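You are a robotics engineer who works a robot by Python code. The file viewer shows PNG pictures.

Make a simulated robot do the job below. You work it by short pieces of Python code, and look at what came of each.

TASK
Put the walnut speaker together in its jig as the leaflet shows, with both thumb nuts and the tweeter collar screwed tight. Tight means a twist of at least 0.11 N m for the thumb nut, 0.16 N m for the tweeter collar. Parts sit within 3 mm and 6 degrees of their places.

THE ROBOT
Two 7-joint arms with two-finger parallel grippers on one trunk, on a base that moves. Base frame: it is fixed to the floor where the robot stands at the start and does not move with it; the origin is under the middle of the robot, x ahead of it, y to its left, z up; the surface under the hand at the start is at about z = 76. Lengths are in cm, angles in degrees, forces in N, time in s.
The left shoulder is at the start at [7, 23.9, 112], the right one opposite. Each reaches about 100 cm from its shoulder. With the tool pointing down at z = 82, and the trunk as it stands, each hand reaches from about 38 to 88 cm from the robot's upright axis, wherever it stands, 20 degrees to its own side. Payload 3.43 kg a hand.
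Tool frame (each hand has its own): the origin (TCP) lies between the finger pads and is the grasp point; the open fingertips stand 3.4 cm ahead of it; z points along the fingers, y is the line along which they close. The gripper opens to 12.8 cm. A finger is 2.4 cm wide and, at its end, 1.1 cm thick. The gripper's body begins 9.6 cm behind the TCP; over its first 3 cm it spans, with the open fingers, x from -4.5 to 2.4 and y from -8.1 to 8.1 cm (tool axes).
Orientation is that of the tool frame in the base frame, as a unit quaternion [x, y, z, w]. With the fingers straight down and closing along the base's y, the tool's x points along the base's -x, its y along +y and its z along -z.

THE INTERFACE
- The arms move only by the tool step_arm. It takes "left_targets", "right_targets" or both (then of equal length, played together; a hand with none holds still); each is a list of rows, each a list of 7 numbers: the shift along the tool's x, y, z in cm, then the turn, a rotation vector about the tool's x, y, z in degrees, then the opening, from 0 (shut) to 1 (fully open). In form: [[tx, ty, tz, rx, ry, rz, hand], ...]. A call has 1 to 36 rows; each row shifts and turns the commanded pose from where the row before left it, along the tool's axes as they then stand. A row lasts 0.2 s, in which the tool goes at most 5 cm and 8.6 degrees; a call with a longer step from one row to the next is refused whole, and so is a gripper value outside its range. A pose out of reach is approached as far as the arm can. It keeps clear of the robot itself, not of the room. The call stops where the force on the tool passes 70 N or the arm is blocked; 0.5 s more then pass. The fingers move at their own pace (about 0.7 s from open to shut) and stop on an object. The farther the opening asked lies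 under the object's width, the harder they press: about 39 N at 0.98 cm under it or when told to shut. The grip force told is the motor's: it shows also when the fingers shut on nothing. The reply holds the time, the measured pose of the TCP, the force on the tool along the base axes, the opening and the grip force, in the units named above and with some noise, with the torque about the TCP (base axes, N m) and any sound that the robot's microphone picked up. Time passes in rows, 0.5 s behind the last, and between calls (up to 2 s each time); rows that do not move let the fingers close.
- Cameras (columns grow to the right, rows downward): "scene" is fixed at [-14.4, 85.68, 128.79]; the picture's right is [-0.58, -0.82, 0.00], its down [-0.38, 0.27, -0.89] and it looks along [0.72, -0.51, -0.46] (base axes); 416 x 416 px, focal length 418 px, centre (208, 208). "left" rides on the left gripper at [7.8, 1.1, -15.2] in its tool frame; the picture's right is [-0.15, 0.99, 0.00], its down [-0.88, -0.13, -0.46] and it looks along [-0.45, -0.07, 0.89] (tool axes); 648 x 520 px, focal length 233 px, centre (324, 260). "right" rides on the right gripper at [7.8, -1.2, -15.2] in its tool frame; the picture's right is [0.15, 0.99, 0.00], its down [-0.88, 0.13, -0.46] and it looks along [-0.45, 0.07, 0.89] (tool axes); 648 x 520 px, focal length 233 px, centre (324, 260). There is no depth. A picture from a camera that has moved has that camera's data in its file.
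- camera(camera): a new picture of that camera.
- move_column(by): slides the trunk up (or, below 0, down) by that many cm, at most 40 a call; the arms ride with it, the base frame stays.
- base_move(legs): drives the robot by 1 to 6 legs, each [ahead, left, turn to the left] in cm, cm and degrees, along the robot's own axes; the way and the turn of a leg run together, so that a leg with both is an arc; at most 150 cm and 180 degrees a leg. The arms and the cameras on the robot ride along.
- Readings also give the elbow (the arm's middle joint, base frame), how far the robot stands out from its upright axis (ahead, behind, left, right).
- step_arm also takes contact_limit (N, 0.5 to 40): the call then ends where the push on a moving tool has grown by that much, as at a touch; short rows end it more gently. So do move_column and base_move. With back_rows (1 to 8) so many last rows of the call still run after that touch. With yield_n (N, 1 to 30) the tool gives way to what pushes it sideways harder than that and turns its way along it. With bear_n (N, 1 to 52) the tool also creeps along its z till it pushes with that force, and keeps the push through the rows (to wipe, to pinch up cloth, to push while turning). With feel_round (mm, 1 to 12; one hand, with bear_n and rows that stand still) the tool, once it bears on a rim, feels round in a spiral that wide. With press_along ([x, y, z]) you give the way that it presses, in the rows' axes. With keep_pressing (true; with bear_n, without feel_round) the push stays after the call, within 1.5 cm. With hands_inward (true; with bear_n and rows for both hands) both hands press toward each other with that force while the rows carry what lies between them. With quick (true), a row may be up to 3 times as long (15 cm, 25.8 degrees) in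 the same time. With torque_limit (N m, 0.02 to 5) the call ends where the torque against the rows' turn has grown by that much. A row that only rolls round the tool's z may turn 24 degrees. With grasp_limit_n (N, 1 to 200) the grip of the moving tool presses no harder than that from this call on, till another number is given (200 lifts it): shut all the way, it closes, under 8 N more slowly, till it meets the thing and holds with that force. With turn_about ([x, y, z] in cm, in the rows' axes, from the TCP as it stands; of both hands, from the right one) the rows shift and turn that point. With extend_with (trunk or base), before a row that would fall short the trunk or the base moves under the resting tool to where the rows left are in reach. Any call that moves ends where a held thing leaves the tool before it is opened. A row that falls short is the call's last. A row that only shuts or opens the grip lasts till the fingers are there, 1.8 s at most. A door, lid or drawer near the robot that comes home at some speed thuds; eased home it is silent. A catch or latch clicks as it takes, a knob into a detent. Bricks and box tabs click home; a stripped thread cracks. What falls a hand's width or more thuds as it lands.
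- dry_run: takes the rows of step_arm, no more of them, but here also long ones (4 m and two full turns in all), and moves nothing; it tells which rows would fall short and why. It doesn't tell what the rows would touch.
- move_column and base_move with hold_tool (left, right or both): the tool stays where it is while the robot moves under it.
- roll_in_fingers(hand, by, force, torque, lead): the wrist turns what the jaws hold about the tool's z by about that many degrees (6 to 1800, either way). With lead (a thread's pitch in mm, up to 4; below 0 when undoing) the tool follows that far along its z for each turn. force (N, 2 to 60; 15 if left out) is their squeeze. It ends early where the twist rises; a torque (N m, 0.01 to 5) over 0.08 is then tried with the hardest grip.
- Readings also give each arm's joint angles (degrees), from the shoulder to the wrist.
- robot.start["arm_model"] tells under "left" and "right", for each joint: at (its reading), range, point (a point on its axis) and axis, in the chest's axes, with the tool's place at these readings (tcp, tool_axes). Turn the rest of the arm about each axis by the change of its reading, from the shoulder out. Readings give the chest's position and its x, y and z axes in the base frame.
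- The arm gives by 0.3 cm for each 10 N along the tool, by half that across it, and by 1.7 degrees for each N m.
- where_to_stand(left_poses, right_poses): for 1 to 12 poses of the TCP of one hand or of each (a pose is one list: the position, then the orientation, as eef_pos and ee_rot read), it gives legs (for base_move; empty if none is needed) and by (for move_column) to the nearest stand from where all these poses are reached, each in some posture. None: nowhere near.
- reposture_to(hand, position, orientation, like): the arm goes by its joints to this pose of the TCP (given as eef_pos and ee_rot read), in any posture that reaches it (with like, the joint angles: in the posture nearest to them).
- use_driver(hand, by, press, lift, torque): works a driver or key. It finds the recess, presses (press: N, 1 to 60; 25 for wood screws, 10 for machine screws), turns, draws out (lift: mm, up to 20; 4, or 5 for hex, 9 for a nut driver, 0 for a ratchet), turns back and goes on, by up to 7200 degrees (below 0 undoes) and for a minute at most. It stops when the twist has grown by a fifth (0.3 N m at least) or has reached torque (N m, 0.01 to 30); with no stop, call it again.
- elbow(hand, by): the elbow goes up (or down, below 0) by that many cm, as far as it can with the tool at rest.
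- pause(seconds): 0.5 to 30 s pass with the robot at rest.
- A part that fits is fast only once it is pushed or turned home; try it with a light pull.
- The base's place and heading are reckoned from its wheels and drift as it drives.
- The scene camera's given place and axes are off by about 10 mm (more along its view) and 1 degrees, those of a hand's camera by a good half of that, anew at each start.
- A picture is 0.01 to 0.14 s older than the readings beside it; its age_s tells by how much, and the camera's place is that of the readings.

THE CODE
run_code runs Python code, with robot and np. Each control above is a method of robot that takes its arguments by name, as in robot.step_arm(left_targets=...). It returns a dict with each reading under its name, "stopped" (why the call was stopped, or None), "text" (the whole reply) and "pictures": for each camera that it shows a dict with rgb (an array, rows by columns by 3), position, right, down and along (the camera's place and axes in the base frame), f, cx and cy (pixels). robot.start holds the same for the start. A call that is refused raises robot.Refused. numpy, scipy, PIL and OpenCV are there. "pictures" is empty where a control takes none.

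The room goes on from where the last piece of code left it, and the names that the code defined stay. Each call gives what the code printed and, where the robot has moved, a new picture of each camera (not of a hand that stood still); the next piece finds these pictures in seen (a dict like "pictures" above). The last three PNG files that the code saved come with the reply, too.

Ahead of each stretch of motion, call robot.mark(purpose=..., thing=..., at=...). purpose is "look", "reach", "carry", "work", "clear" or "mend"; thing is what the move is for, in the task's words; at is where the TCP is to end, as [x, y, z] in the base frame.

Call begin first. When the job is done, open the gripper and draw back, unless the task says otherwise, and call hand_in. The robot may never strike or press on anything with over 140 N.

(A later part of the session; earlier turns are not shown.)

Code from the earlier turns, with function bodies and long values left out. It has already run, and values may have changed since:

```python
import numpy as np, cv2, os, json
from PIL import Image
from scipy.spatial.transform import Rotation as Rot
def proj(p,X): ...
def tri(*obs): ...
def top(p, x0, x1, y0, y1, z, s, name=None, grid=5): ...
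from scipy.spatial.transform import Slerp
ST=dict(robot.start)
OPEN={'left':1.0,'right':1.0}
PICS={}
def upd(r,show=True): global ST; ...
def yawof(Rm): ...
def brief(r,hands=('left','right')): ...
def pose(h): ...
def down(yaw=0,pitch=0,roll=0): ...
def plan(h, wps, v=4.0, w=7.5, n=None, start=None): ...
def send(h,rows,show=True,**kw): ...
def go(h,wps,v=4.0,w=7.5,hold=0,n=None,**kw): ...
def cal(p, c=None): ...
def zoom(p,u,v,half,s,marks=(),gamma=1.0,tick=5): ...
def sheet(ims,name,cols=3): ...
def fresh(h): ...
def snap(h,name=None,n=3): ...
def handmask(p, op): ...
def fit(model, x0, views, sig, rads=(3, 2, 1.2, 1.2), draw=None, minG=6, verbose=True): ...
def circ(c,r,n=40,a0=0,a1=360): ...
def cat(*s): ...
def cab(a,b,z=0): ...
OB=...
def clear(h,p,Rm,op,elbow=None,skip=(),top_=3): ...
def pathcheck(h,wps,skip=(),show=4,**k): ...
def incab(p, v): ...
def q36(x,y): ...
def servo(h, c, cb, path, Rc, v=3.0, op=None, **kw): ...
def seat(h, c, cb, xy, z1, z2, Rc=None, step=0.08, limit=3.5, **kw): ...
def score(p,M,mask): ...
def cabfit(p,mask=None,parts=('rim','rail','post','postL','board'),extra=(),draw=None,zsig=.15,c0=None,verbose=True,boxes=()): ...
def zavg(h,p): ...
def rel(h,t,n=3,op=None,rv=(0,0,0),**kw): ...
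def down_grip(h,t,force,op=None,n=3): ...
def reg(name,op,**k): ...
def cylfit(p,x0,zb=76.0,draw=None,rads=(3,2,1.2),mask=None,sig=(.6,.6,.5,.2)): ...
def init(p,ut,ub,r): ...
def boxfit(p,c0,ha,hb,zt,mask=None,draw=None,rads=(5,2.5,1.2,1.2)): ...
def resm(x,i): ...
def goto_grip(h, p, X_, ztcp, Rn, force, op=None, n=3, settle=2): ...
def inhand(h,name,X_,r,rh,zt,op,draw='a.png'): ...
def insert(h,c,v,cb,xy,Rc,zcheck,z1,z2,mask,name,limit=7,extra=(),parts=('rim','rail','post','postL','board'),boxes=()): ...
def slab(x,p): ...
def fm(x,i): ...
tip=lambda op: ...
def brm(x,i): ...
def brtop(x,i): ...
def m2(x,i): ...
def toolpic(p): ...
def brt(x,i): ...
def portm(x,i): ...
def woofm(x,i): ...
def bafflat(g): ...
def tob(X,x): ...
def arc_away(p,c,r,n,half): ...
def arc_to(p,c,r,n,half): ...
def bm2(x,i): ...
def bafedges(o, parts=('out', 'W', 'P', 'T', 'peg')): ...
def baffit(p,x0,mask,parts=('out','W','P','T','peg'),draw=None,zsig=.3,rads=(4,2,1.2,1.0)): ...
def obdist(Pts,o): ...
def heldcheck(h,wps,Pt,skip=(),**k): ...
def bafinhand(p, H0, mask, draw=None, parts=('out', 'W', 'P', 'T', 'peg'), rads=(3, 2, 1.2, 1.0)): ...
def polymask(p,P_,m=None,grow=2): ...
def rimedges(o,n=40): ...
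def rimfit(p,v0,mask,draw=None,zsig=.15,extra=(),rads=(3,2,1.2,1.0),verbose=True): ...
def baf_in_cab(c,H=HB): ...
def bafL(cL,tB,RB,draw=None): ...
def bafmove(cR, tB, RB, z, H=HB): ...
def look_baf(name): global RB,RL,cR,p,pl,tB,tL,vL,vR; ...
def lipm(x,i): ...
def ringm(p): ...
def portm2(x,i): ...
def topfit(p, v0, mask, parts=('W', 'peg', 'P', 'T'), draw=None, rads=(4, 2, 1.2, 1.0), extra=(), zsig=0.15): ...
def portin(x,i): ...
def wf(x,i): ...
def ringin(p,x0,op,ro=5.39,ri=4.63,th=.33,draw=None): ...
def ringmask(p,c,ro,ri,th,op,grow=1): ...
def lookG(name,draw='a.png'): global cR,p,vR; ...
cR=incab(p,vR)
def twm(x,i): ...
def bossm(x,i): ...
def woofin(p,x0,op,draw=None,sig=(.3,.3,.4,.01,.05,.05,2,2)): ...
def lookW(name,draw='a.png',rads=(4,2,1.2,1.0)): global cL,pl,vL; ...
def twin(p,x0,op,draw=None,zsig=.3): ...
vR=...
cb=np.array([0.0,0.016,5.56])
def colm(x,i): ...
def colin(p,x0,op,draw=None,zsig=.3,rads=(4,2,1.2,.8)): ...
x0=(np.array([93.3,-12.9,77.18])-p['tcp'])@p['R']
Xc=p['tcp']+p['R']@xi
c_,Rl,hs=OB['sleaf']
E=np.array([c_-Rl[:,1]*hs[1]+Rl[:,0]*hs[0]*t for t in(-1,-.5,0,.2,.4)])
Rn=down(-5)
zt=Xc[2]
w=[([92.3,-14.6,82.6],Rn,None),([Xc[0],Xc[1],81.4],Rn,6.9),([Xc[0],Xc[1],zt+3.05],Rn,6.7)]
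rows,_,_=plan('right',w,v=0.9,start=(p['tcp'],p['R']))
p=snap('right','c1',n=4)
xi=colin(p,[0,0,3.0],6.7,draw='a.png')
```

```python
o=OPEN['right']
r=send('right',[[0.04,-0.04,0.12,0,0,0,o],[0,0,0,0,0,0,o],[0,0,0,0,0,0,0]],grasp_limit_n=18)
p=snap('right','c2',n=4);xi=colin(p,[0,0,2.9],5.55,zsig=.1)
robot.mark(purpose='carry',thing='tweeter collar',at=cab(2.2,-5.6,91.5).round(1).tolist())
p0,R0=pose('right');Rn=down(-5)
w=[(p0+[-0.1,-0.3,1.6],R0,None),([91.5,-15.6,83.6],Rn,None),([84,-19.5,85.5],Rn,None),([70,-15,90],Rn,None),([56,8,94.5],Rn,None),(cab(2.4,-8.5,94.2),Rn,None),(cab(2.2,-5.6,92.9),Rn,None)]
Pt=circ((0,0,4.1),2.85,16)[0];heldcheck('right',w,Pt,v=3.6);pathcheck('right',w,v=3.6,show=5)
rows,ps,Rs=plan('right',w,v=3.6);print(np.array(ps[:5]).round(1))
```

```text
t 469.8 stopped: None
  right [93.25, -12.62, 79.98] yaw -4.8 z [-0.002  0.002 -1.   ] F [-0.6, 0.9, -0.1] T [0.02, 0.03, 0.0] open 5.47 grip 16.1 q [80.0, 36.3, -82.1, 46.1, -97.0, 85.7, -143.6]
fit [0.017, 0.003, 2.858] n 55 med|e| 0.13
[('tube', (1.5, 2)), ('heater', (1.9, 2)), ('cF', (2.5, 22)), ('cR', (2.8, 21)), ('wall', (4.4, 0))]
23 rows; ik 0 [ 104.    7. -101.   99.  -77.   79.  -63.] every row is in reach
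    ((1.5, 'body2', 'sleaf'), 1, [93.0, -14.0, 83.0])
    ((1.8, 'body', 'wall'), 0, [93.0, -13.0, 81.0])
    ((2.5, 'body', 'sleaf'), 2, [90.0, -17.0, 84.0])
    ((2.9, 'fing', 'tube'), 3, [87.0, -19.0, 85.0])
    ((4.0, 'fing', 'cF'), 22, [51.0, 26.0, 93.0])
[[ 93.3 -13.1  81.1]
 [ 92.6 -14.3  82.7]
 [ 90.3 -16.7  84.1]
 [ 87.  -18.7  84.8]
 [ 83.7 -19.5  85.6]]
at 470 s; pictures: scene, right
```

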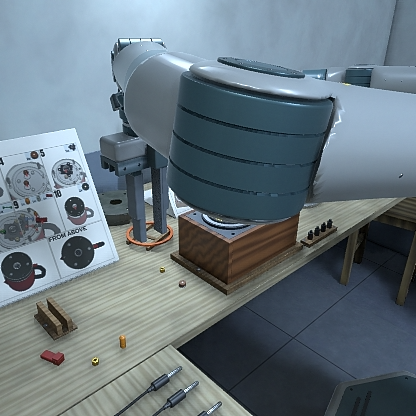

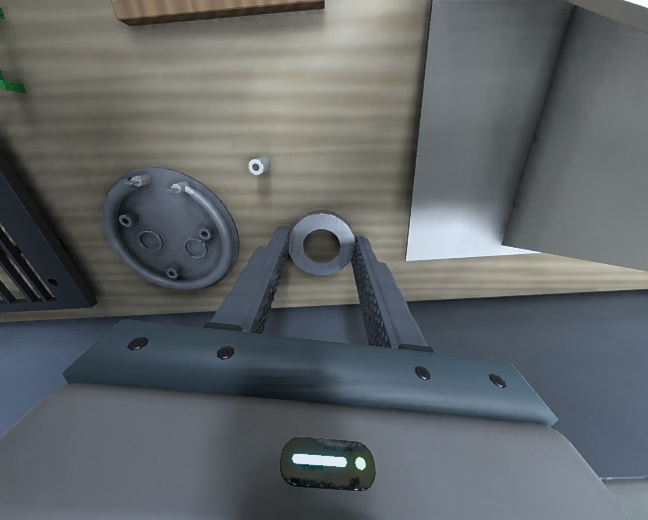

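```python
w=[(p0+[-0.1,-0.3,1.5],R0,None),([92.4,-14.6,83.2],Rn,None),([90,-17.8,85.4],Rn,None),([83,-19.5,87],Rn,None),([70,-14,91],Rn,None),([56,8,94.5],Rn,None),(cab(2.4,-8.5,94.2),Rn,None),(cab(2.2,-5.6,92.9),Rn,None)]
heldcheck('right',w,Pt,v=3.3);pathcheck('right',w,v=3.3,show=3)
r=go('right',w,v=3.3)
p=snap('right','c3',n=4);xi=colin(p,xi,5.5,zsig=.1)
mC=polymask(toolpic(p),np.vstack([circ((0,0,z),2.85,36)[0] for z in(2.85,4.1)]),handmask(p,5.5),1)
def lookC(name,draw='a.png',rads=(4,2,1.2,1.0),m=None):
    global p,vR,cR
    p=snap('right',name,n=4);q=incab(p,vR)
    ex=[circ((-3.59,-5.4,87.15),1.27,16),circ((0,4,87.58),4.566,40),circ((0,4,87.58),3.804,40)]
    vR=topfit(p,vR,mC if m is None else m,parts=('peg',),extra=ex,draw=draw,rads=rads);cR=incab(p,vR);print((cR['tcp']+cR['R']@cb).round(3),cR['R'][:,2].round(4),yawof(cR['R']))
cb=np.array([xi[0],xi[1],xi[2]+1.17]);vR=np.array([47.86,31.3,7.42,0.05]);lookC('c3')
```

```text
[('tube', (2.1, 2)), ('heater', (2.2, 2)), ('cF', (2.5, 24)), ('cR', (2.8, 23)), ('wall', (4.4, 0))]
25 rows; ik 0 [ 104.    7. -101.   99.  -77.   79.  -63.] every row is in reach
    ((1.5, 'body2', 'sleaf'), 1, [93.0, -14.0, 83.0])
    ((1.8, 'body', 'wall'), 0, [93.0, -13.0, 81.0])
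    ((2.6, 'body', 'sleaf'), 2, [91.0, -17.0, 85.0])
t 476.0 stopped: None
  right [50.28, 25.76, 92.82] yaw -4.8 z [ 0.002  0.006 -1.   ] F [0.4, -0.4, -0.3] T [-0.01, 0.0, 0.02] open 5.47 grip 16.2 q [89.0, 7.4, -82.1, 101.0, -90.0, 97.5, -59.6]
fit [-0.483, 0.052, 3.562] n 39 med|e| 0.22
fit [47.953, 31.346, 7.452, 0.183] n 289 med|e| 0.22
[ 2.248 -5.816 88.059] [ 0.0025  0.0055 -1.    ] -12.36026709132111
at 476 s; pictures: scene, right, a.png
```

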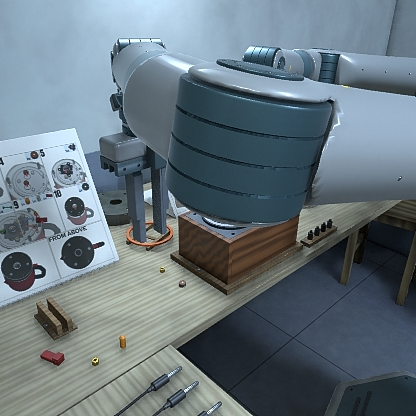

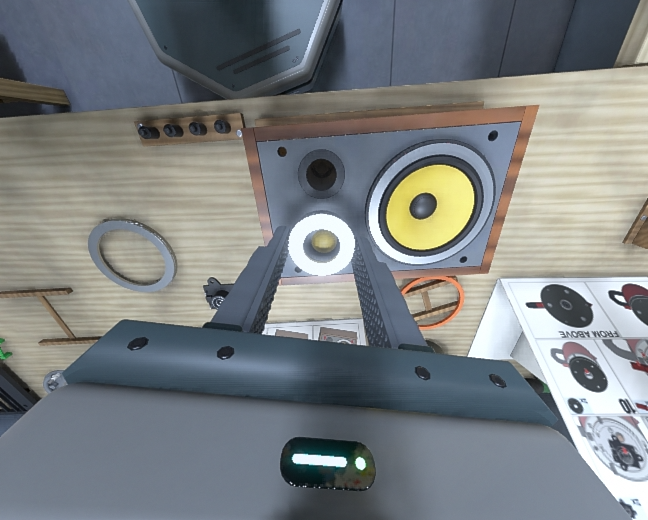

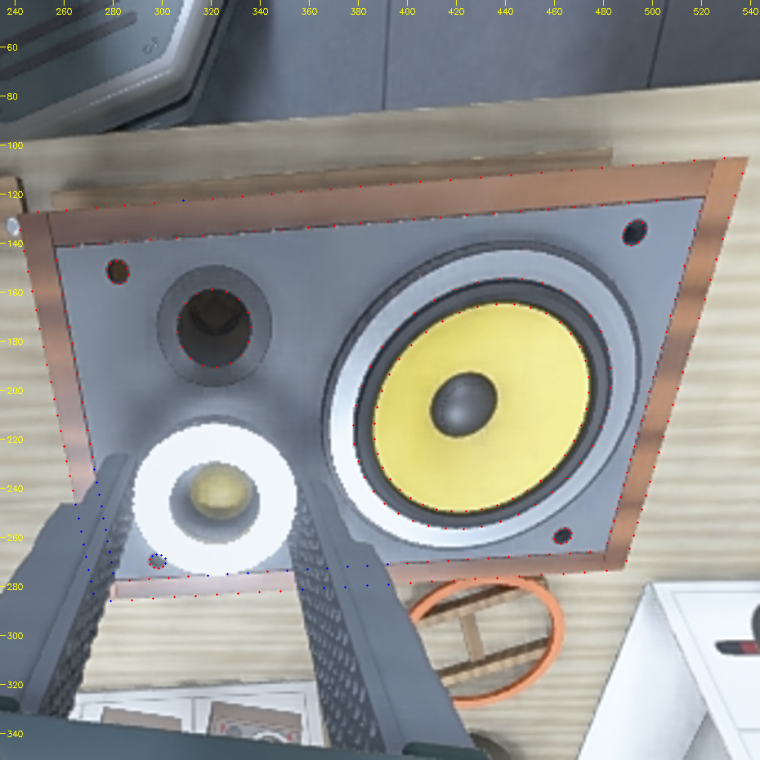

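```python
p2_=cal(PICS['c2']);sheet([zoom(p2_,322,243,40,9,tick=10),zoom(p,322,243,40,9,tick=10)],'b.png',2)
cb=np.array([0.02,0.0,4.03]);print((cR['tcp']+cR['R']@cb).round(3))
Rc=down(yawof(cR['R']))
servo('right',cR,cb,[(2.18,-5.62,88.15)],Rc,v=0.8)
lookC('c4',rads=(3,1.5,1.0))
```

```text
[ 1.744 -5.763 88.76 ]
t 476.7 stopped: None
  right [50.68, 26.12, 92.23] yaw -4.9 z [ 0.004 -0.01  -1.   ] F [0.2, -0.1, -0.3] T [-0.01, -0.01, 0.03] open 5.47 grip 15.8 q [88.7, 6.8, -82.7, 99.4, -90.3, 97.6, -60.6]
fit [47.851, 31.141, 7.377, 0.081] n 294 med|e| 0.22
[ 2.177 -5.506 88.155] [-8.000e-04 -1.070e-02 -9.999e-01] -12.360782871029743
at 477 s; pictures: scene, right, b.png, a.png
```

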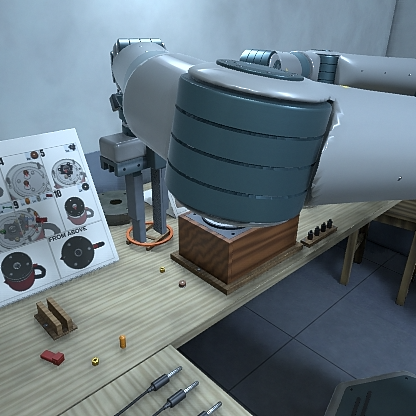

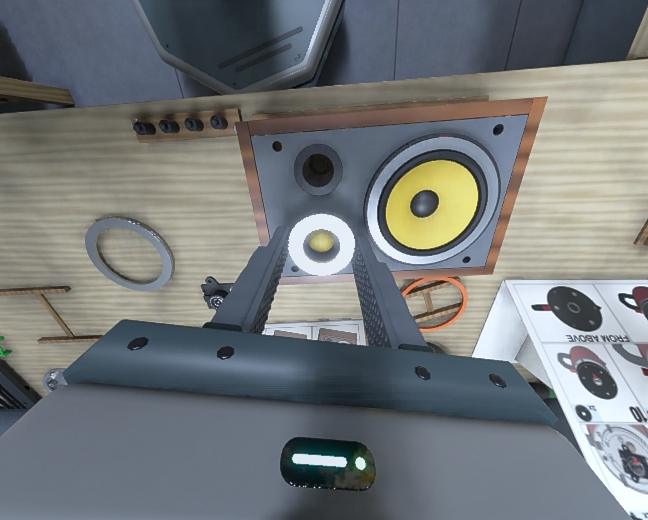

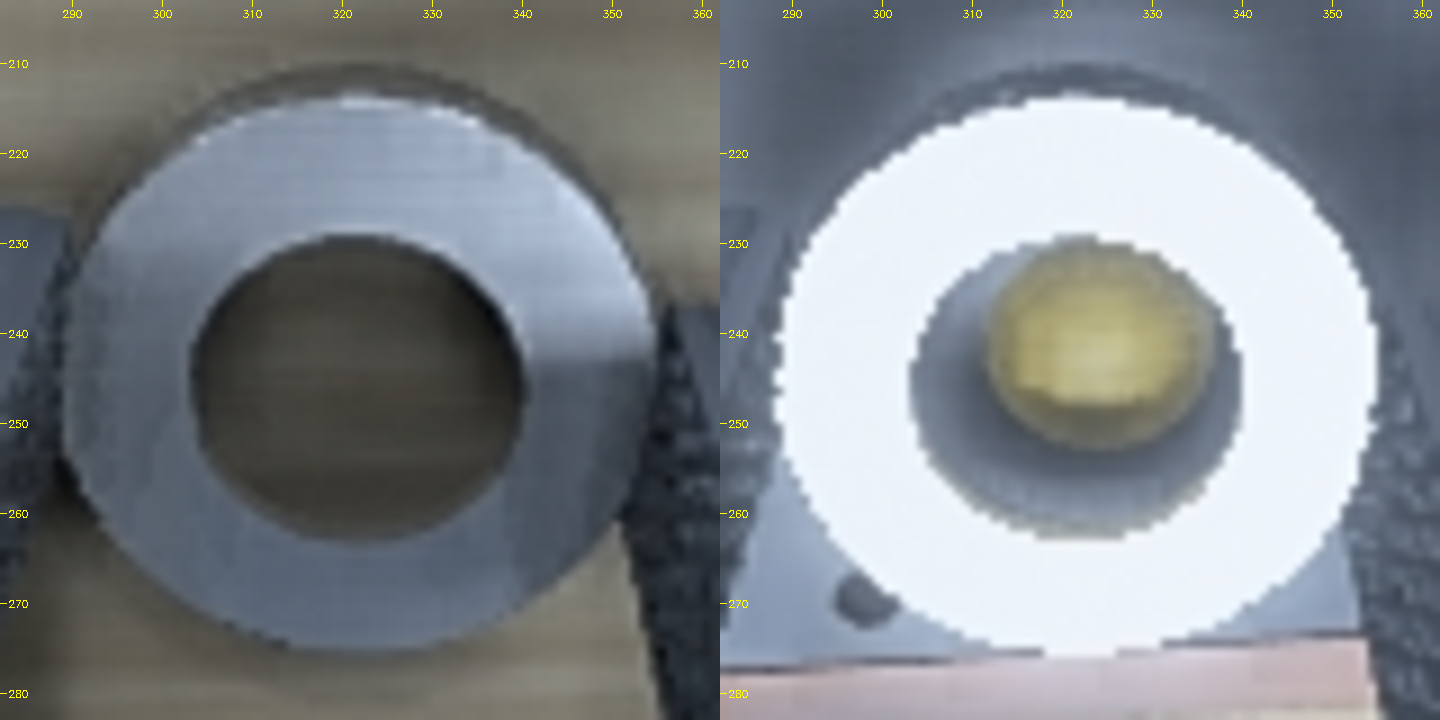

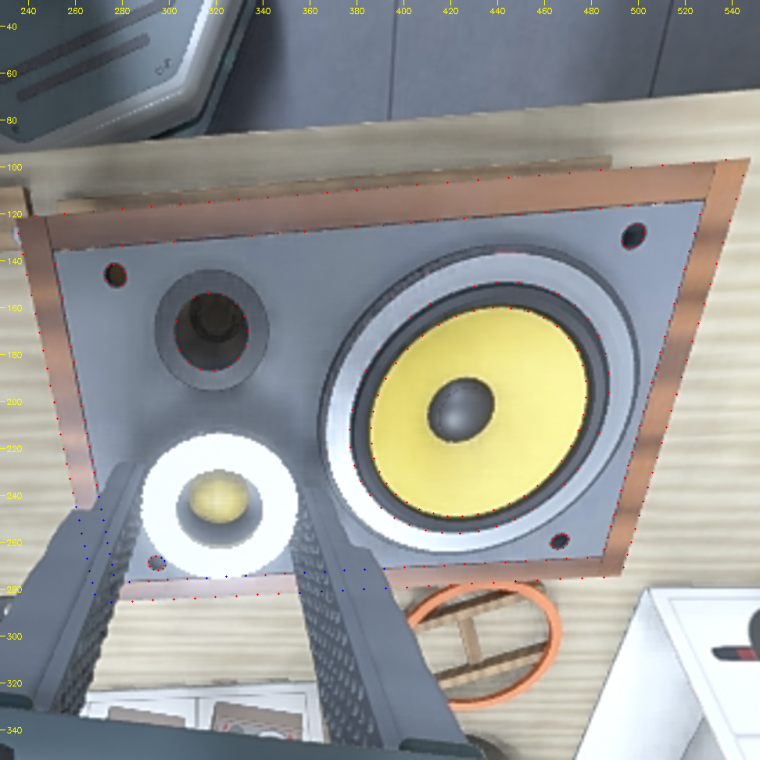

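```python
Rh=Slerp([0,1],Rot.from_matrix([cR['R'],Rc]))(.5).as_matrix()
r=seat('right',cR,cb,(2.195,-5.575),87.95,86.8,Rc=Rh,step=.08,limit=2.5)
lookC('c5',rads=(3,1.5,1.0))
pl=snap('left','c5L',n=4);Image.fromarray(zoom(pl,600,140,48,10,tick=10)).save('b.png')
```

```text
t 479.4 stopped: stopped in row 11 (right hand): the force on the tool changed by as much as was asked; the commanded pose now lies on the row's line, as far along as the tool got
  right [50.75, 25.99, 91.4] yaw -4.8 z [ 0.     0.004 -1.   ] F [0.7, 1.7, -0.7] T [-0.01, 0.03, -0.01] open 5.47 grip 16.4 q [88.0, 7.4, -83.0, 100.2, -91.2, 96.7, -60.6]
fit [47.911, 31.258, 7.472, 0.106] n 294 med|e| 0.25
[ 2.186 -5.613 87.353] [-7.0e-04  1.6e-03 -1.0e+00] -12.291401200843111
at 479 s; pictures: scene, right, a.png, b.png
```

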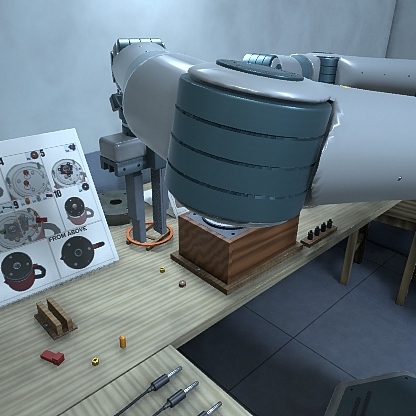

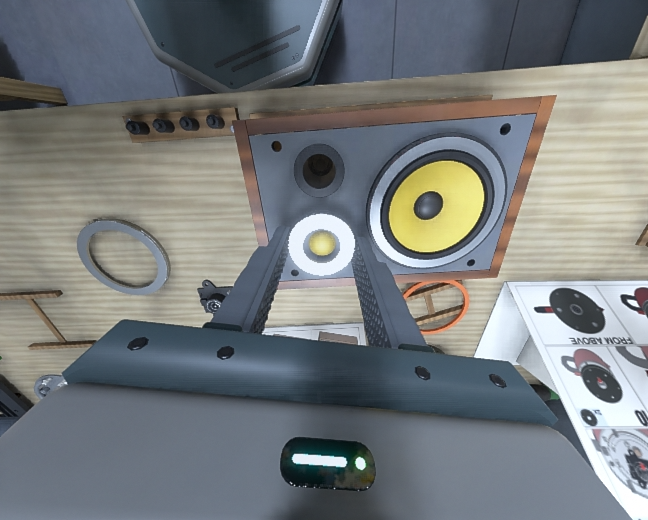

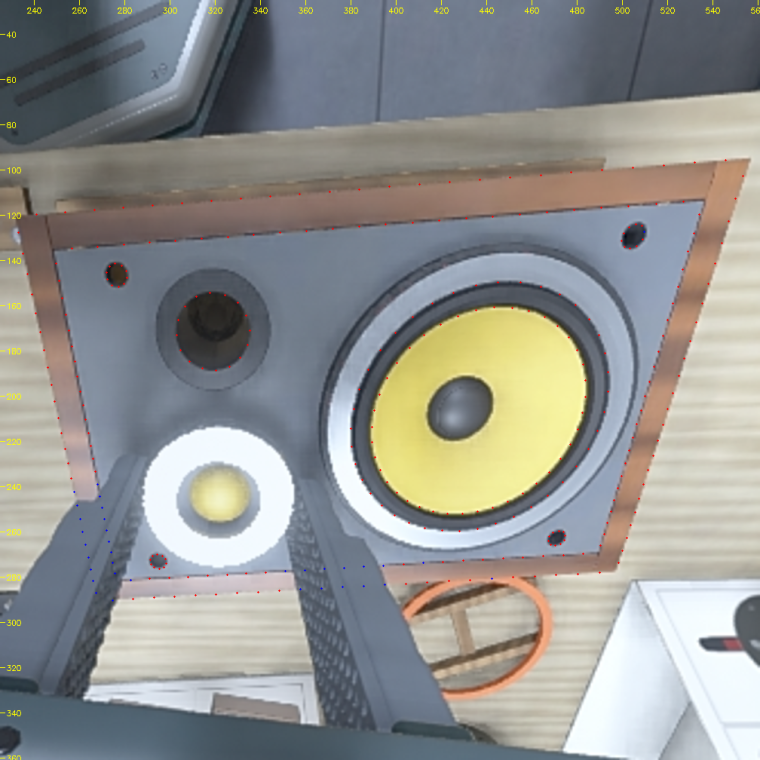

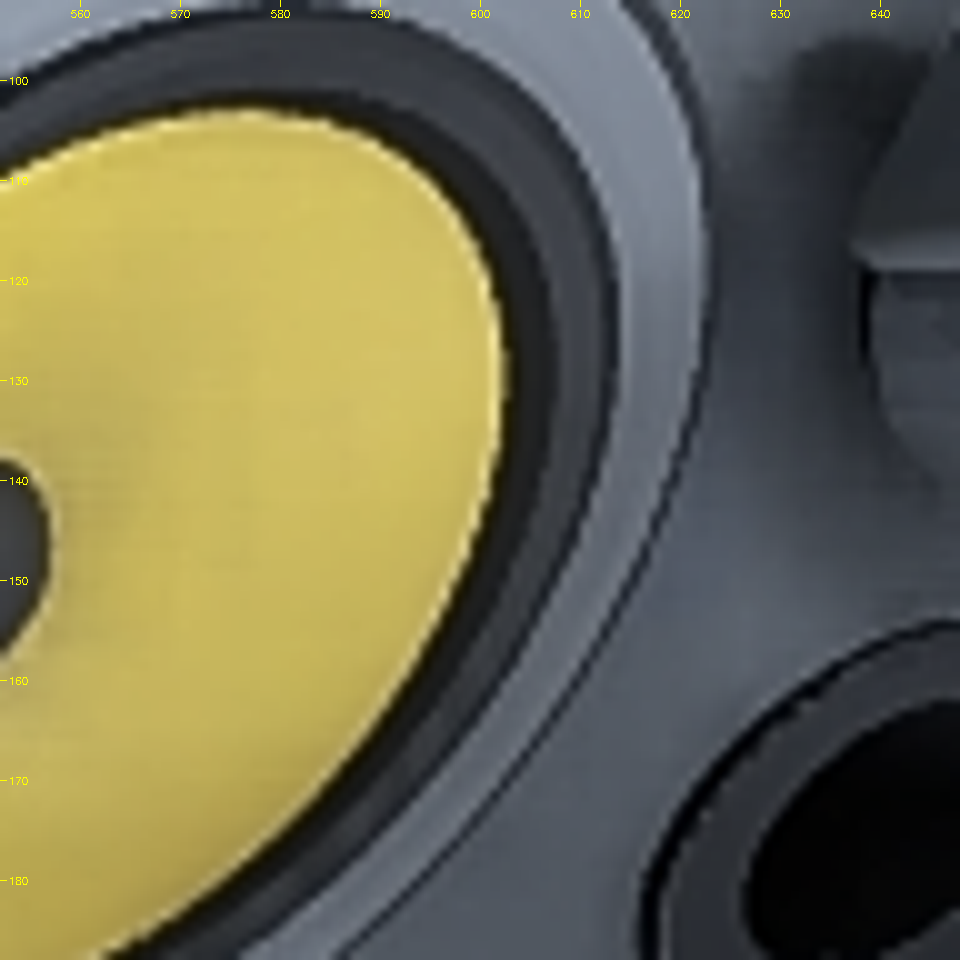

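```python
robot.mark(purpose='work',thing='tweeter collar',at=cab(2.2,-5.6,91.1).round(1).tolist())
rows=[[0,0,0,0,0,a,0.0] for a in [6,12]+[16]*9+[12,6]]
try:
    r=send('right',rows,bear_n=3,torque_limit=0.14)
except robot.Refused as e:
    print('refused',e)
print([l for l in r['text'].split('\n') if any(k in l for k in('heard','allow','stopped','went'))])
lookC('c6',rads=(4,2,1.2,1.0));print(cR['tcp'])
```

```text
t 482.6 stopped: None
  right [50.77, 26.0, 91.35] yaw 175.1 z [ 0.     0.002 -1.   ] F [-2.8, 1.2, 2.0] T [0.01, 0.03, 0.01] open 5.47 grip 16.0 q [86.6, 7.1, -81.6, 100.0, -92.2, 98.3, 119.5]
["right joints allow a turn about the tool's z of: [50.0, -290.0]"]
fit [47.79, 31.154, 7.214, -0.017] n 227 med|e| 0.26
[ 2.237 -5.589 87.33 ] [ 0.0016  0.0013 -1.    ] 167.73742902808158
[ 2.21074059 -5.58960103 91.36034328]
at 483 s; pictures: scene, right, a.png
```

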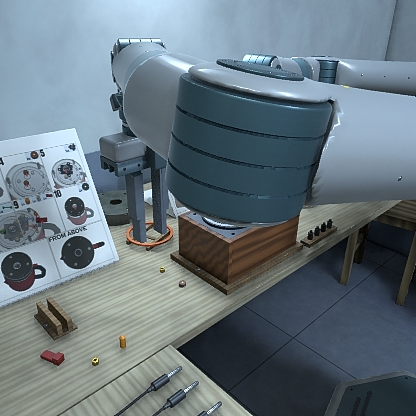

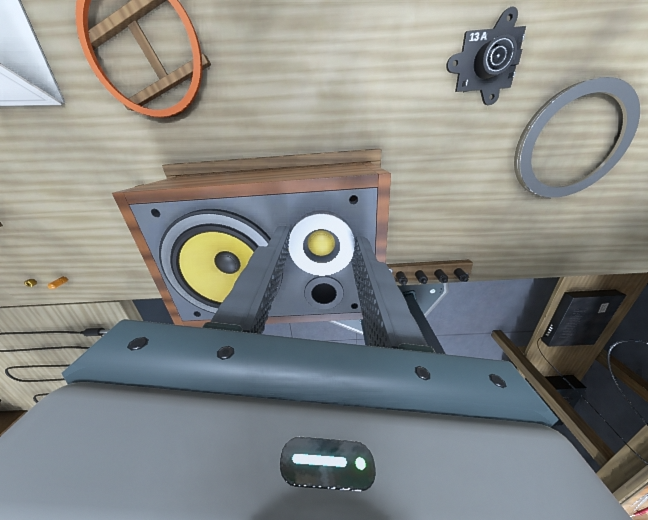

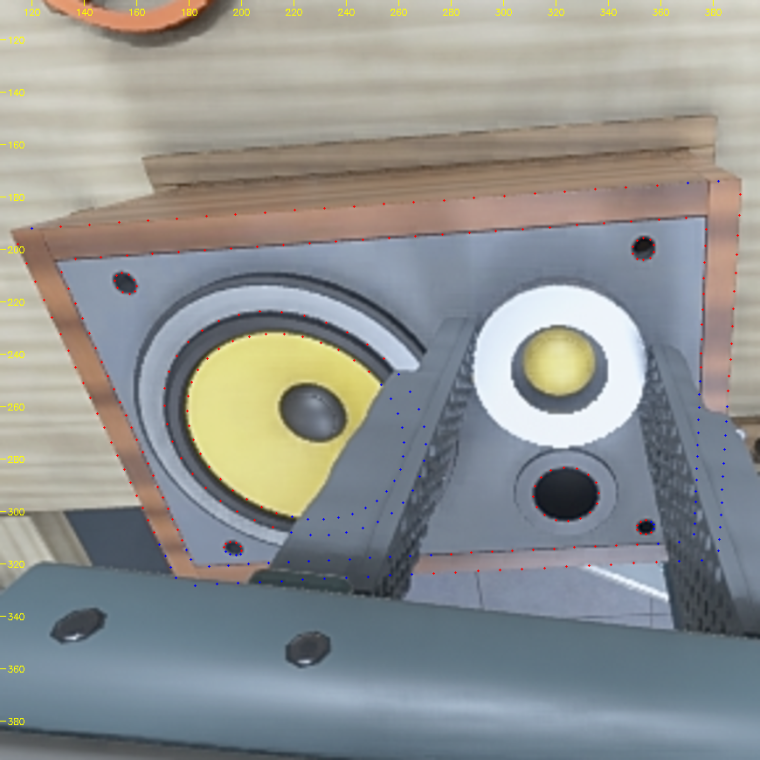

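```python
o=6.4/12.8
rows=[[0,0,0,0,0,0,o]]*2+[[0,0,0,0,0,-a,o] for a in [10,20,23,23,23,21,10]]
r=send('right',rows)
r=robot.roll_in_fingers(hand='right',by=1800,force=15,torque=0.24,lead=1.0);upd(r,False);brief(r,('right',));print(r['text'].split('\n')[-4:])
OPEN['right']=ST['right_opening']/12.8
lookC('c7',rads=(4,2,1.2,1.0),m=mC|handmask(p,ST['right_opening']));print(cR['tcp'])
Image.fromarray(zoom(p,322,243,50,9,tick=10)).save('b.png')
```

```text
t 485.1 stopped: None
  right [50.86, 26.05, 91.28] yaw -54.5 z [-0.002  0.001 -1.   ] F [0.4, -0.1, 0.3] T [0.0, 0.0, -0.02] open 6.36 grip 0.1 q [87.8, 7.4, -83.1, 100.1, -91.3, 96.6, -11.0]
t 547.5 stopped: the twist at the wrist rose to the torque asked for
  right [50.63, 26.21, 91.23] yaw -78.9 z [-0.003 -0.    -1.   ] F [-0.6, 0.3, 0.2] T [0.01, 0.0, -0.01] open 12.78 grip 0.0 q [88.3, 7.1, -83.6, 99.8, -90.8, 96.2, 13.5]
['chest axes: [[0.9266, 0.3761, -0.0041], [-0.3761, 0.9266, -0.0019], [0.0031, 0.0033, 1.0]]', 'fingers rolled: 542.0', 'strokes: 6', 'stopped: the twist at the wrist rose to the torque asked for']
fit [47.898, 31.23, 7.433, 0.058] n 204 med|e| 0.23
[ 2.219 -5.493 87.278] [-0.0029  0.0032 -1.    ] -86.39710746025553
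[ 2.23189847 -5.52585882 91.30798215]
at 548 s; pictures: scene, right, a.png, b.png
```

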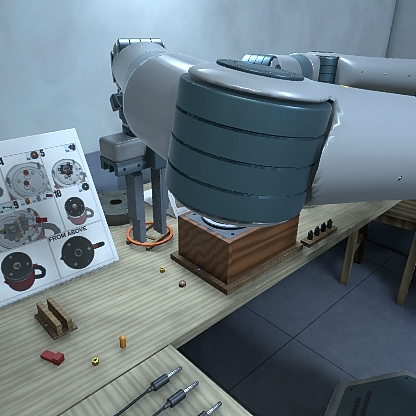

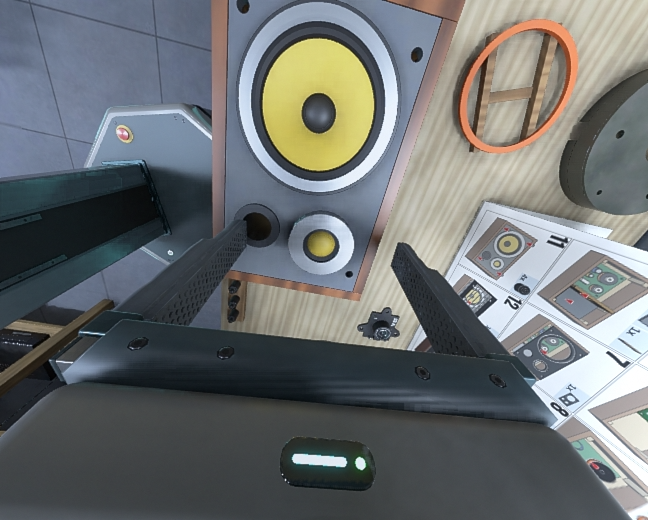

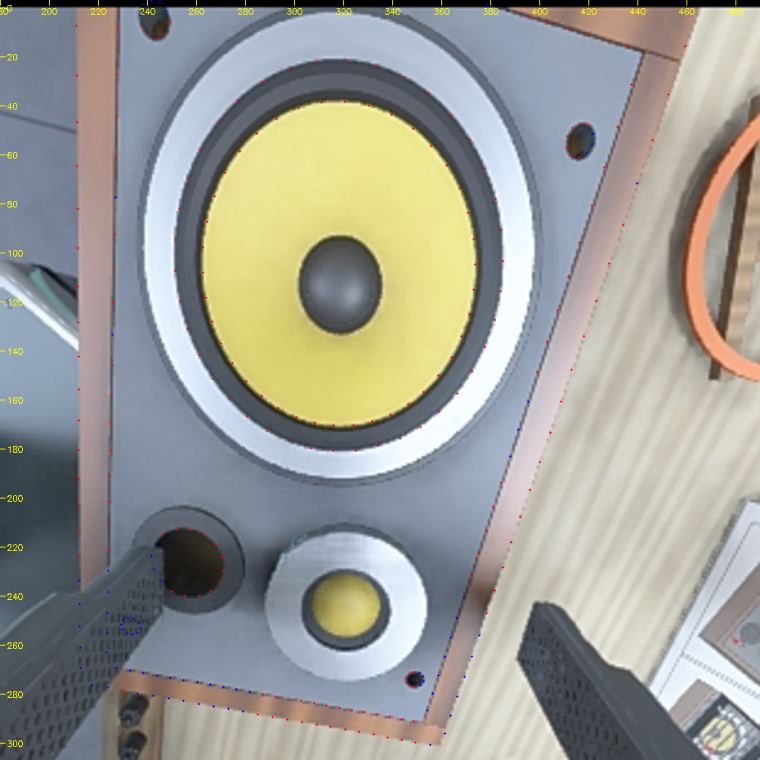

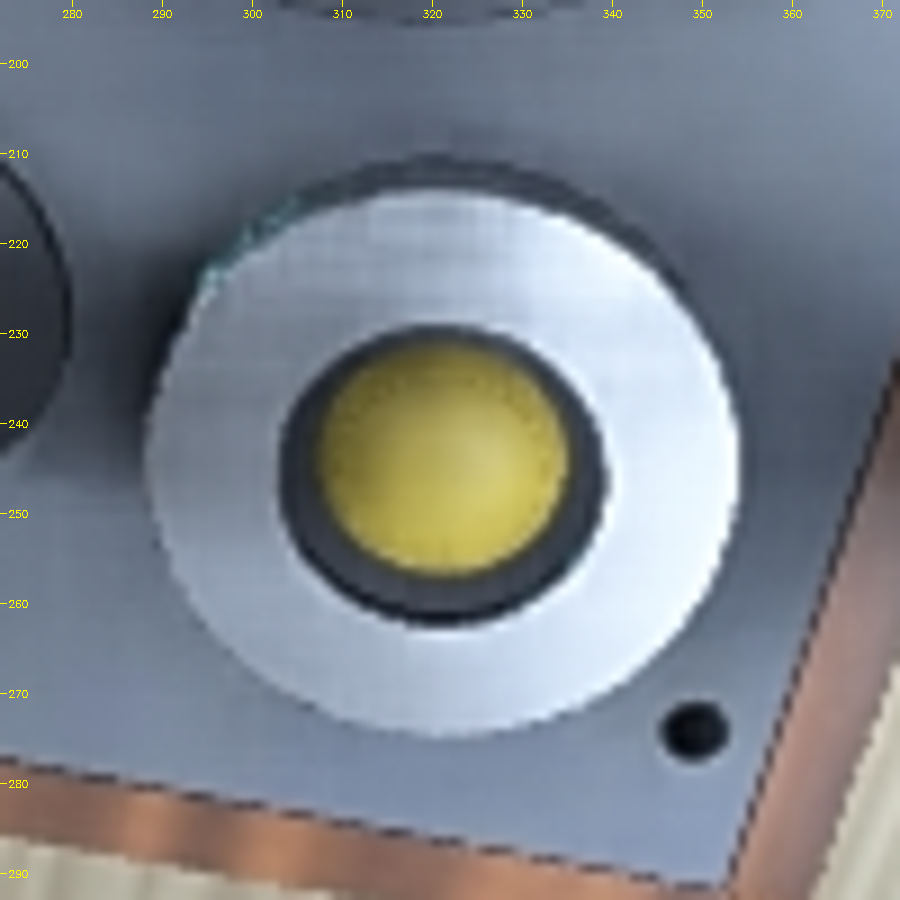

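```python
def colfit(c,x0,mask,draw=None):
    def m(x,i):
        Rm=Rot.from_rotvec(np.radians([x[3],x[4],0])).as_matrix()
        S_=cat(circ((0,0,0),2.80,40),circ((0,0,0),1.59,24));return S_[0]@Rm.T+x[:3],S_[1]@Rm.T
    return fit(m,x0,[(c,mask)],[.02,.02,.4,.01,.01],minG=4,rads=(2,1.2,.8),draw=draw)
print('now');colfit(cR,[2.2,-5.6,88.25,0,0],handmask(p,12.7),'a.png')
for n,vv in(('c5',[47.911,31.258,7.472,0.106]),('c6',[47.79,31.154,7.214,-0.017])):
    q=incab(cal(PICS[n]),vv);print(n);colfit(q,[2.2,-5.6,88.5,0,0],handmask(q,5.5))
print(colin(p,[0,0,3.05],12.7,zsig=.3))
VR=[cal(PICS['t2']),cal(PICS['t1']),cal(PICS['ba0']),cal(PICS['c5'])]
X,e=tri((VR[0],463,218),(VR[1],434,212),(VR[2],203,61));print(X,e)
def trm(x,i):
    p_=VR[i];a,b,zt,ro,ri,th=x[:6]
    if i>=1: a,b=a+x[4+2*i],b+x[5+2*i]
    return cat(arc_away(p_,(a,b,zt),ro,30,88),arc_to(p_,(a,b,76.0),ro,20,60),arc_to(p_,(a,b,zt),ro,20,60),circ((a,b,zt),ri,50),arc_away(p_,(a,b,zt-th),ri,16,45))
xr=fit(trm,[60.1,-2.3,76.85,6.05,4.8,.3,0,0,0,0,0,0],[(p_,None) for p_ in VR],[.5,.5,.4,.2,.2,.2]+[.2]*6,draw='b.png',minG=4,rads=(5,3,2,1.2,1))
```

```text
now
fit [2.2, -5.586, 88.206, -0.0, -0.0] n 63 med|e| 0.17
c5
fit [2.109, -5.592, 88.718, -0.0, -0.0] n 48 med|e| 0.21
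c6
fit [2.294, -5.602, 88.663, -0.0, 0.0] n 52 med|e| 0.24
fit [-0.111, -0.019, 3.19] n 61 med|e| 0.13
[-0.11128663 -0.01904821  3.19012139]
[60.19 -1.75 76.42] [array([0. , 1.1]), array([ 0., -1.]), array([0. , 0.1])]
fit [59.989, -2.39, 76.946, 6.018, 4.763, -0.014, 0.156, -0.093, 0.295, -0.071, 0.077, 0.241] n 504 med|e| 0.15
at 548 s; pictures: a.png, b.png
```

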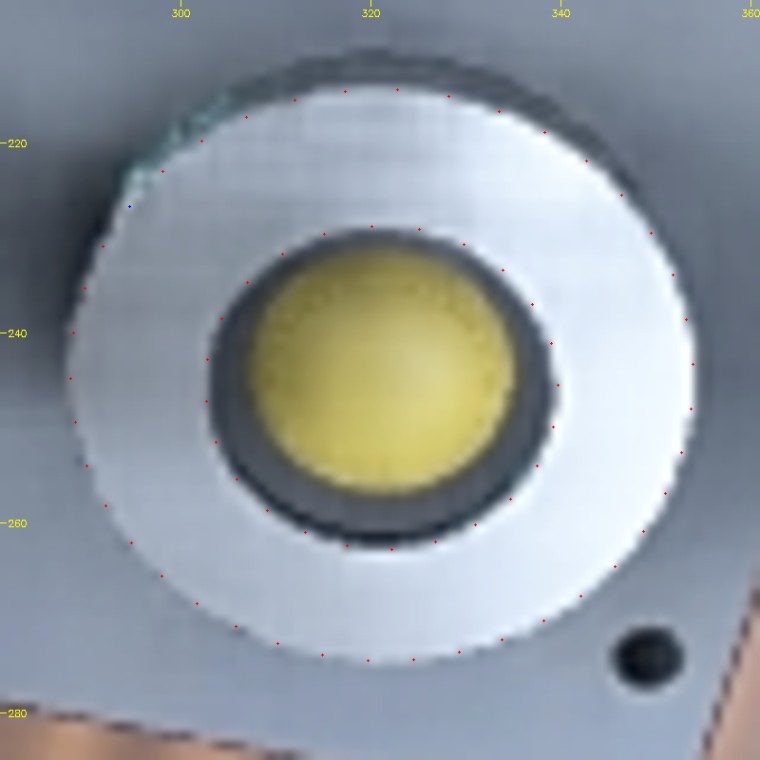

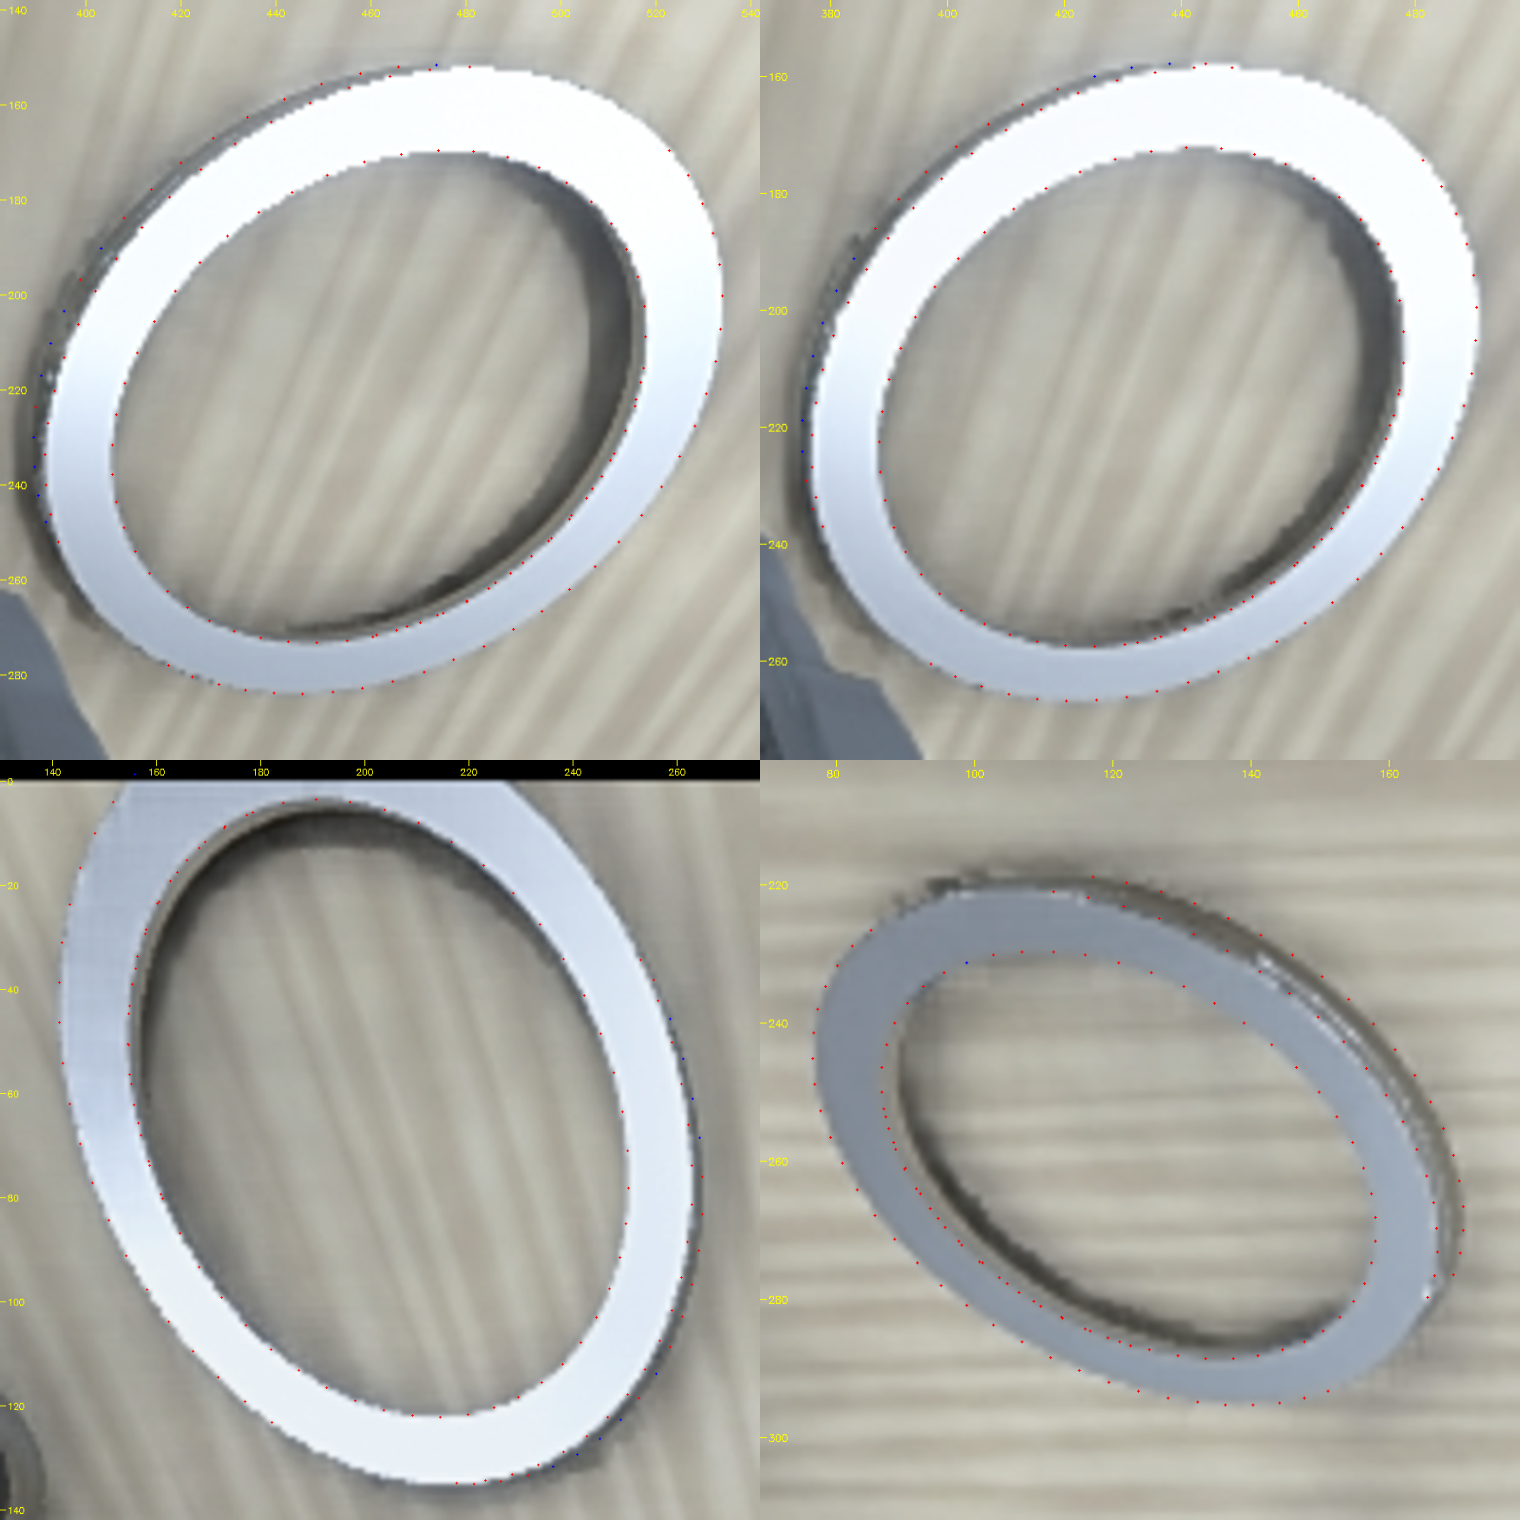

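```python
robot.mark(purpose='reach',thing='trim ring',at=[60.1,-2.4,79.8])
OPEN['right']=1.0
p0,R0=fresh('right');Rn=down(-82.5)
w=[(p0+[0.1,-0.4,2.4],R0,None),([54,13,93.5],Rn,None),([59.3,0,87.5],Rn,None),([60.1,-2.4,82.6],Rn,None)]
pathcheck('right',w)
r=go('right',w,v=3.6)
def trimin(p,x0,op,draw=None,zsig=.2,tilt=.01):
    tp=toolpic(p)
    def m(x,i):
        Rm=Rot.from_rotvec(np.radians([x[3],x[4],0])).as_matrix()
        S_=cat(circ((0,0,0),6.02,60),circ((0,0,0),4.765,50));return S_[0]@Rm.T+x[:3],S_[1]@Rm.T
    return fit(m,x0,[(tp,handmask(p,op))],[.4,.4,zsig,tilt,tilt],minG=5,rads=(4,2,1.2,.8),draw=draw)
p=snap('right','k0',n=4);x0=(np.array([60.1,-2.4,76.92])-p['tcp'])@p['R'];xi=trimin(p,[*x0,0,0],12.78,draw='a.png');Xr=p['tcp']+p['R']@xi[:3];print(Xr,p['tcp'])
```

```text
12 rows; ik 0 [  91.   48. -101.  122.  -95.   81.   -1.] every row is in reach
    ((2.9, 'fing', 'cF'), 0, [51.0, 26.0, 93.0])
    ((3.5, 'fing', 'cR'), 2, [52.0, 22.0, 94.0])
    ((3.6, 'fing', 'cR'), 3, [53.0, 18.0, 94.0])
    ((3.8, 'fing', 'cF'), 1, [51.0, 25.0, 94.0])
t 551.1 stopped: None
  right [59.59, -2.21, 82.55] yaw -82.5 z [ 0.001  0.004 -1.   ] F [-0.5, 0.1, -0.1] T [0.01, 0.03, -0.02] open 12.78 grip 0.2 q [77.5, 48.1, -84.6, 123.2, -99.4, 91.0, -0.7]
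fit [-0.159, 0.382, 5.616, 0.0, -0.0] n 108 med|e| 0.14
[60.21513593 -2.53515692 76.90187598] [59.82036947 -2.45997202 82.51863366]
at 551 s; pictures: scene, right, a.png
```

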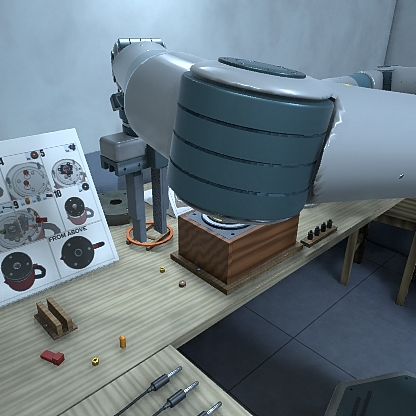

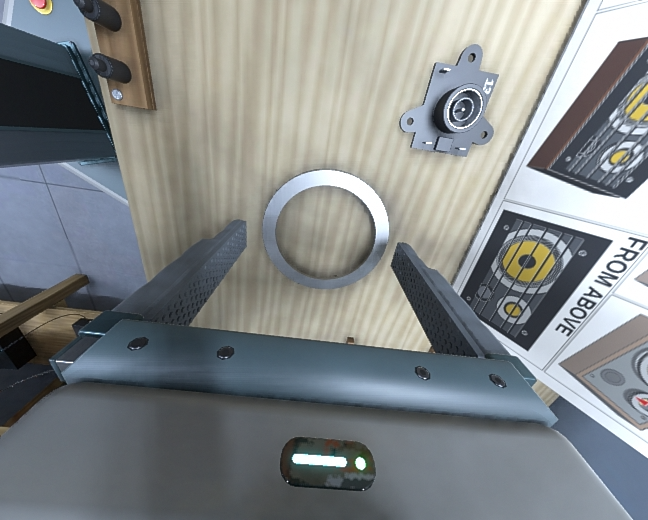

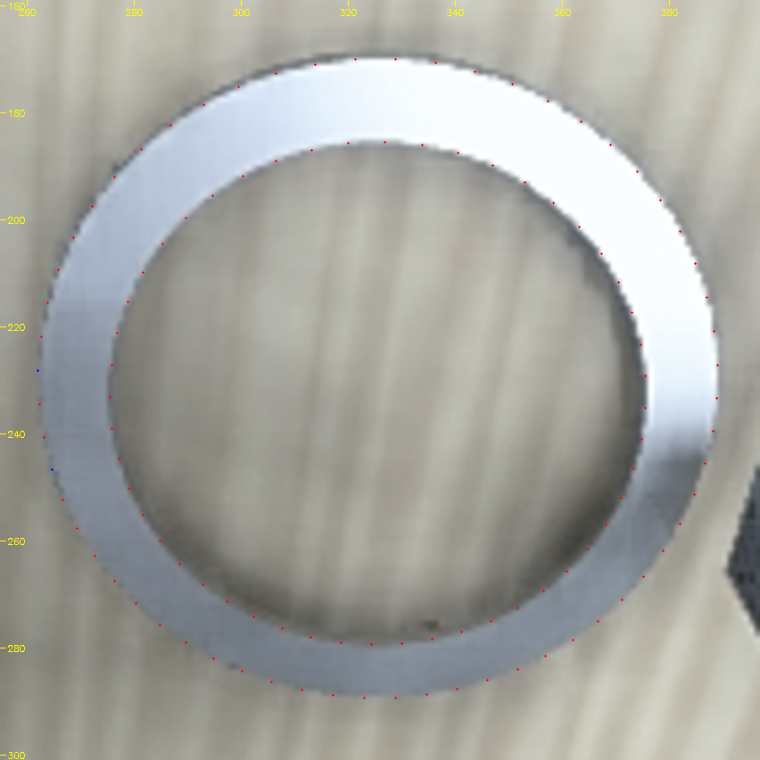

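```python
r=seat('right',p,np.zeros(3),(Xr[0]-.03,Xr[1]),Xr[2]+3.7,Xr[2]+2.8,Rc=Rn,step=.3,limit=3)
p=snap('right','k1',n=4);xi=trimin(p,[0,0,2.8,0,0],12.78)
if xi[2]<3.0 and abs(xi[1])<.3:
    o=1.0
    r=send('right',[[float(xi[0])*.8,float(xi[1])*.8,0,0,0,0,o],[0,0,0,0,0,0,0]] if np.hypot(*xi[:2])>.12 else [[0,0,0,0,0,0,0]],grasp_limit_n=22)
    p=snap('right','k2',n=4);xi=trimin(p,[0,0,xi[2],0,0],11.95,draw='a.png')
```

```text
t 552.9 stopped: None
  right [60.14, -2.28, 79.81] yaw -82.6 z [ 0.006 -0.002 -1.   ] F [-0.5, -0.5, 0.2] T [0.02, 0.0, 0.03] open 12.78 grip 0.1 q [74.9, 47.8, -85.9, 121.7, -102.8, 89.4, -1.7]
fit [-0.023, -0.085, 2.83, -0.0, 0.0] n 105 med|e| 0.15
t 554.0 stopped: None
  right [60.17, -2.28, 79.84] yaw -82.6 z [ 0.005 -0.004 -1.   ] F [-0.6, -0.4, -0.3] T [0.0, 0.02, 0.02] open 12.02 grip 19.2 q [75.0, 47.7, -85.9, 121.5, -102.7, 89.5, -1.8]
fit [-0.001, 0.005, 2.821, 0.0, 0.0] n 98 med|e| 0.13
at 554 s; pictures: scene, right, a.png
```

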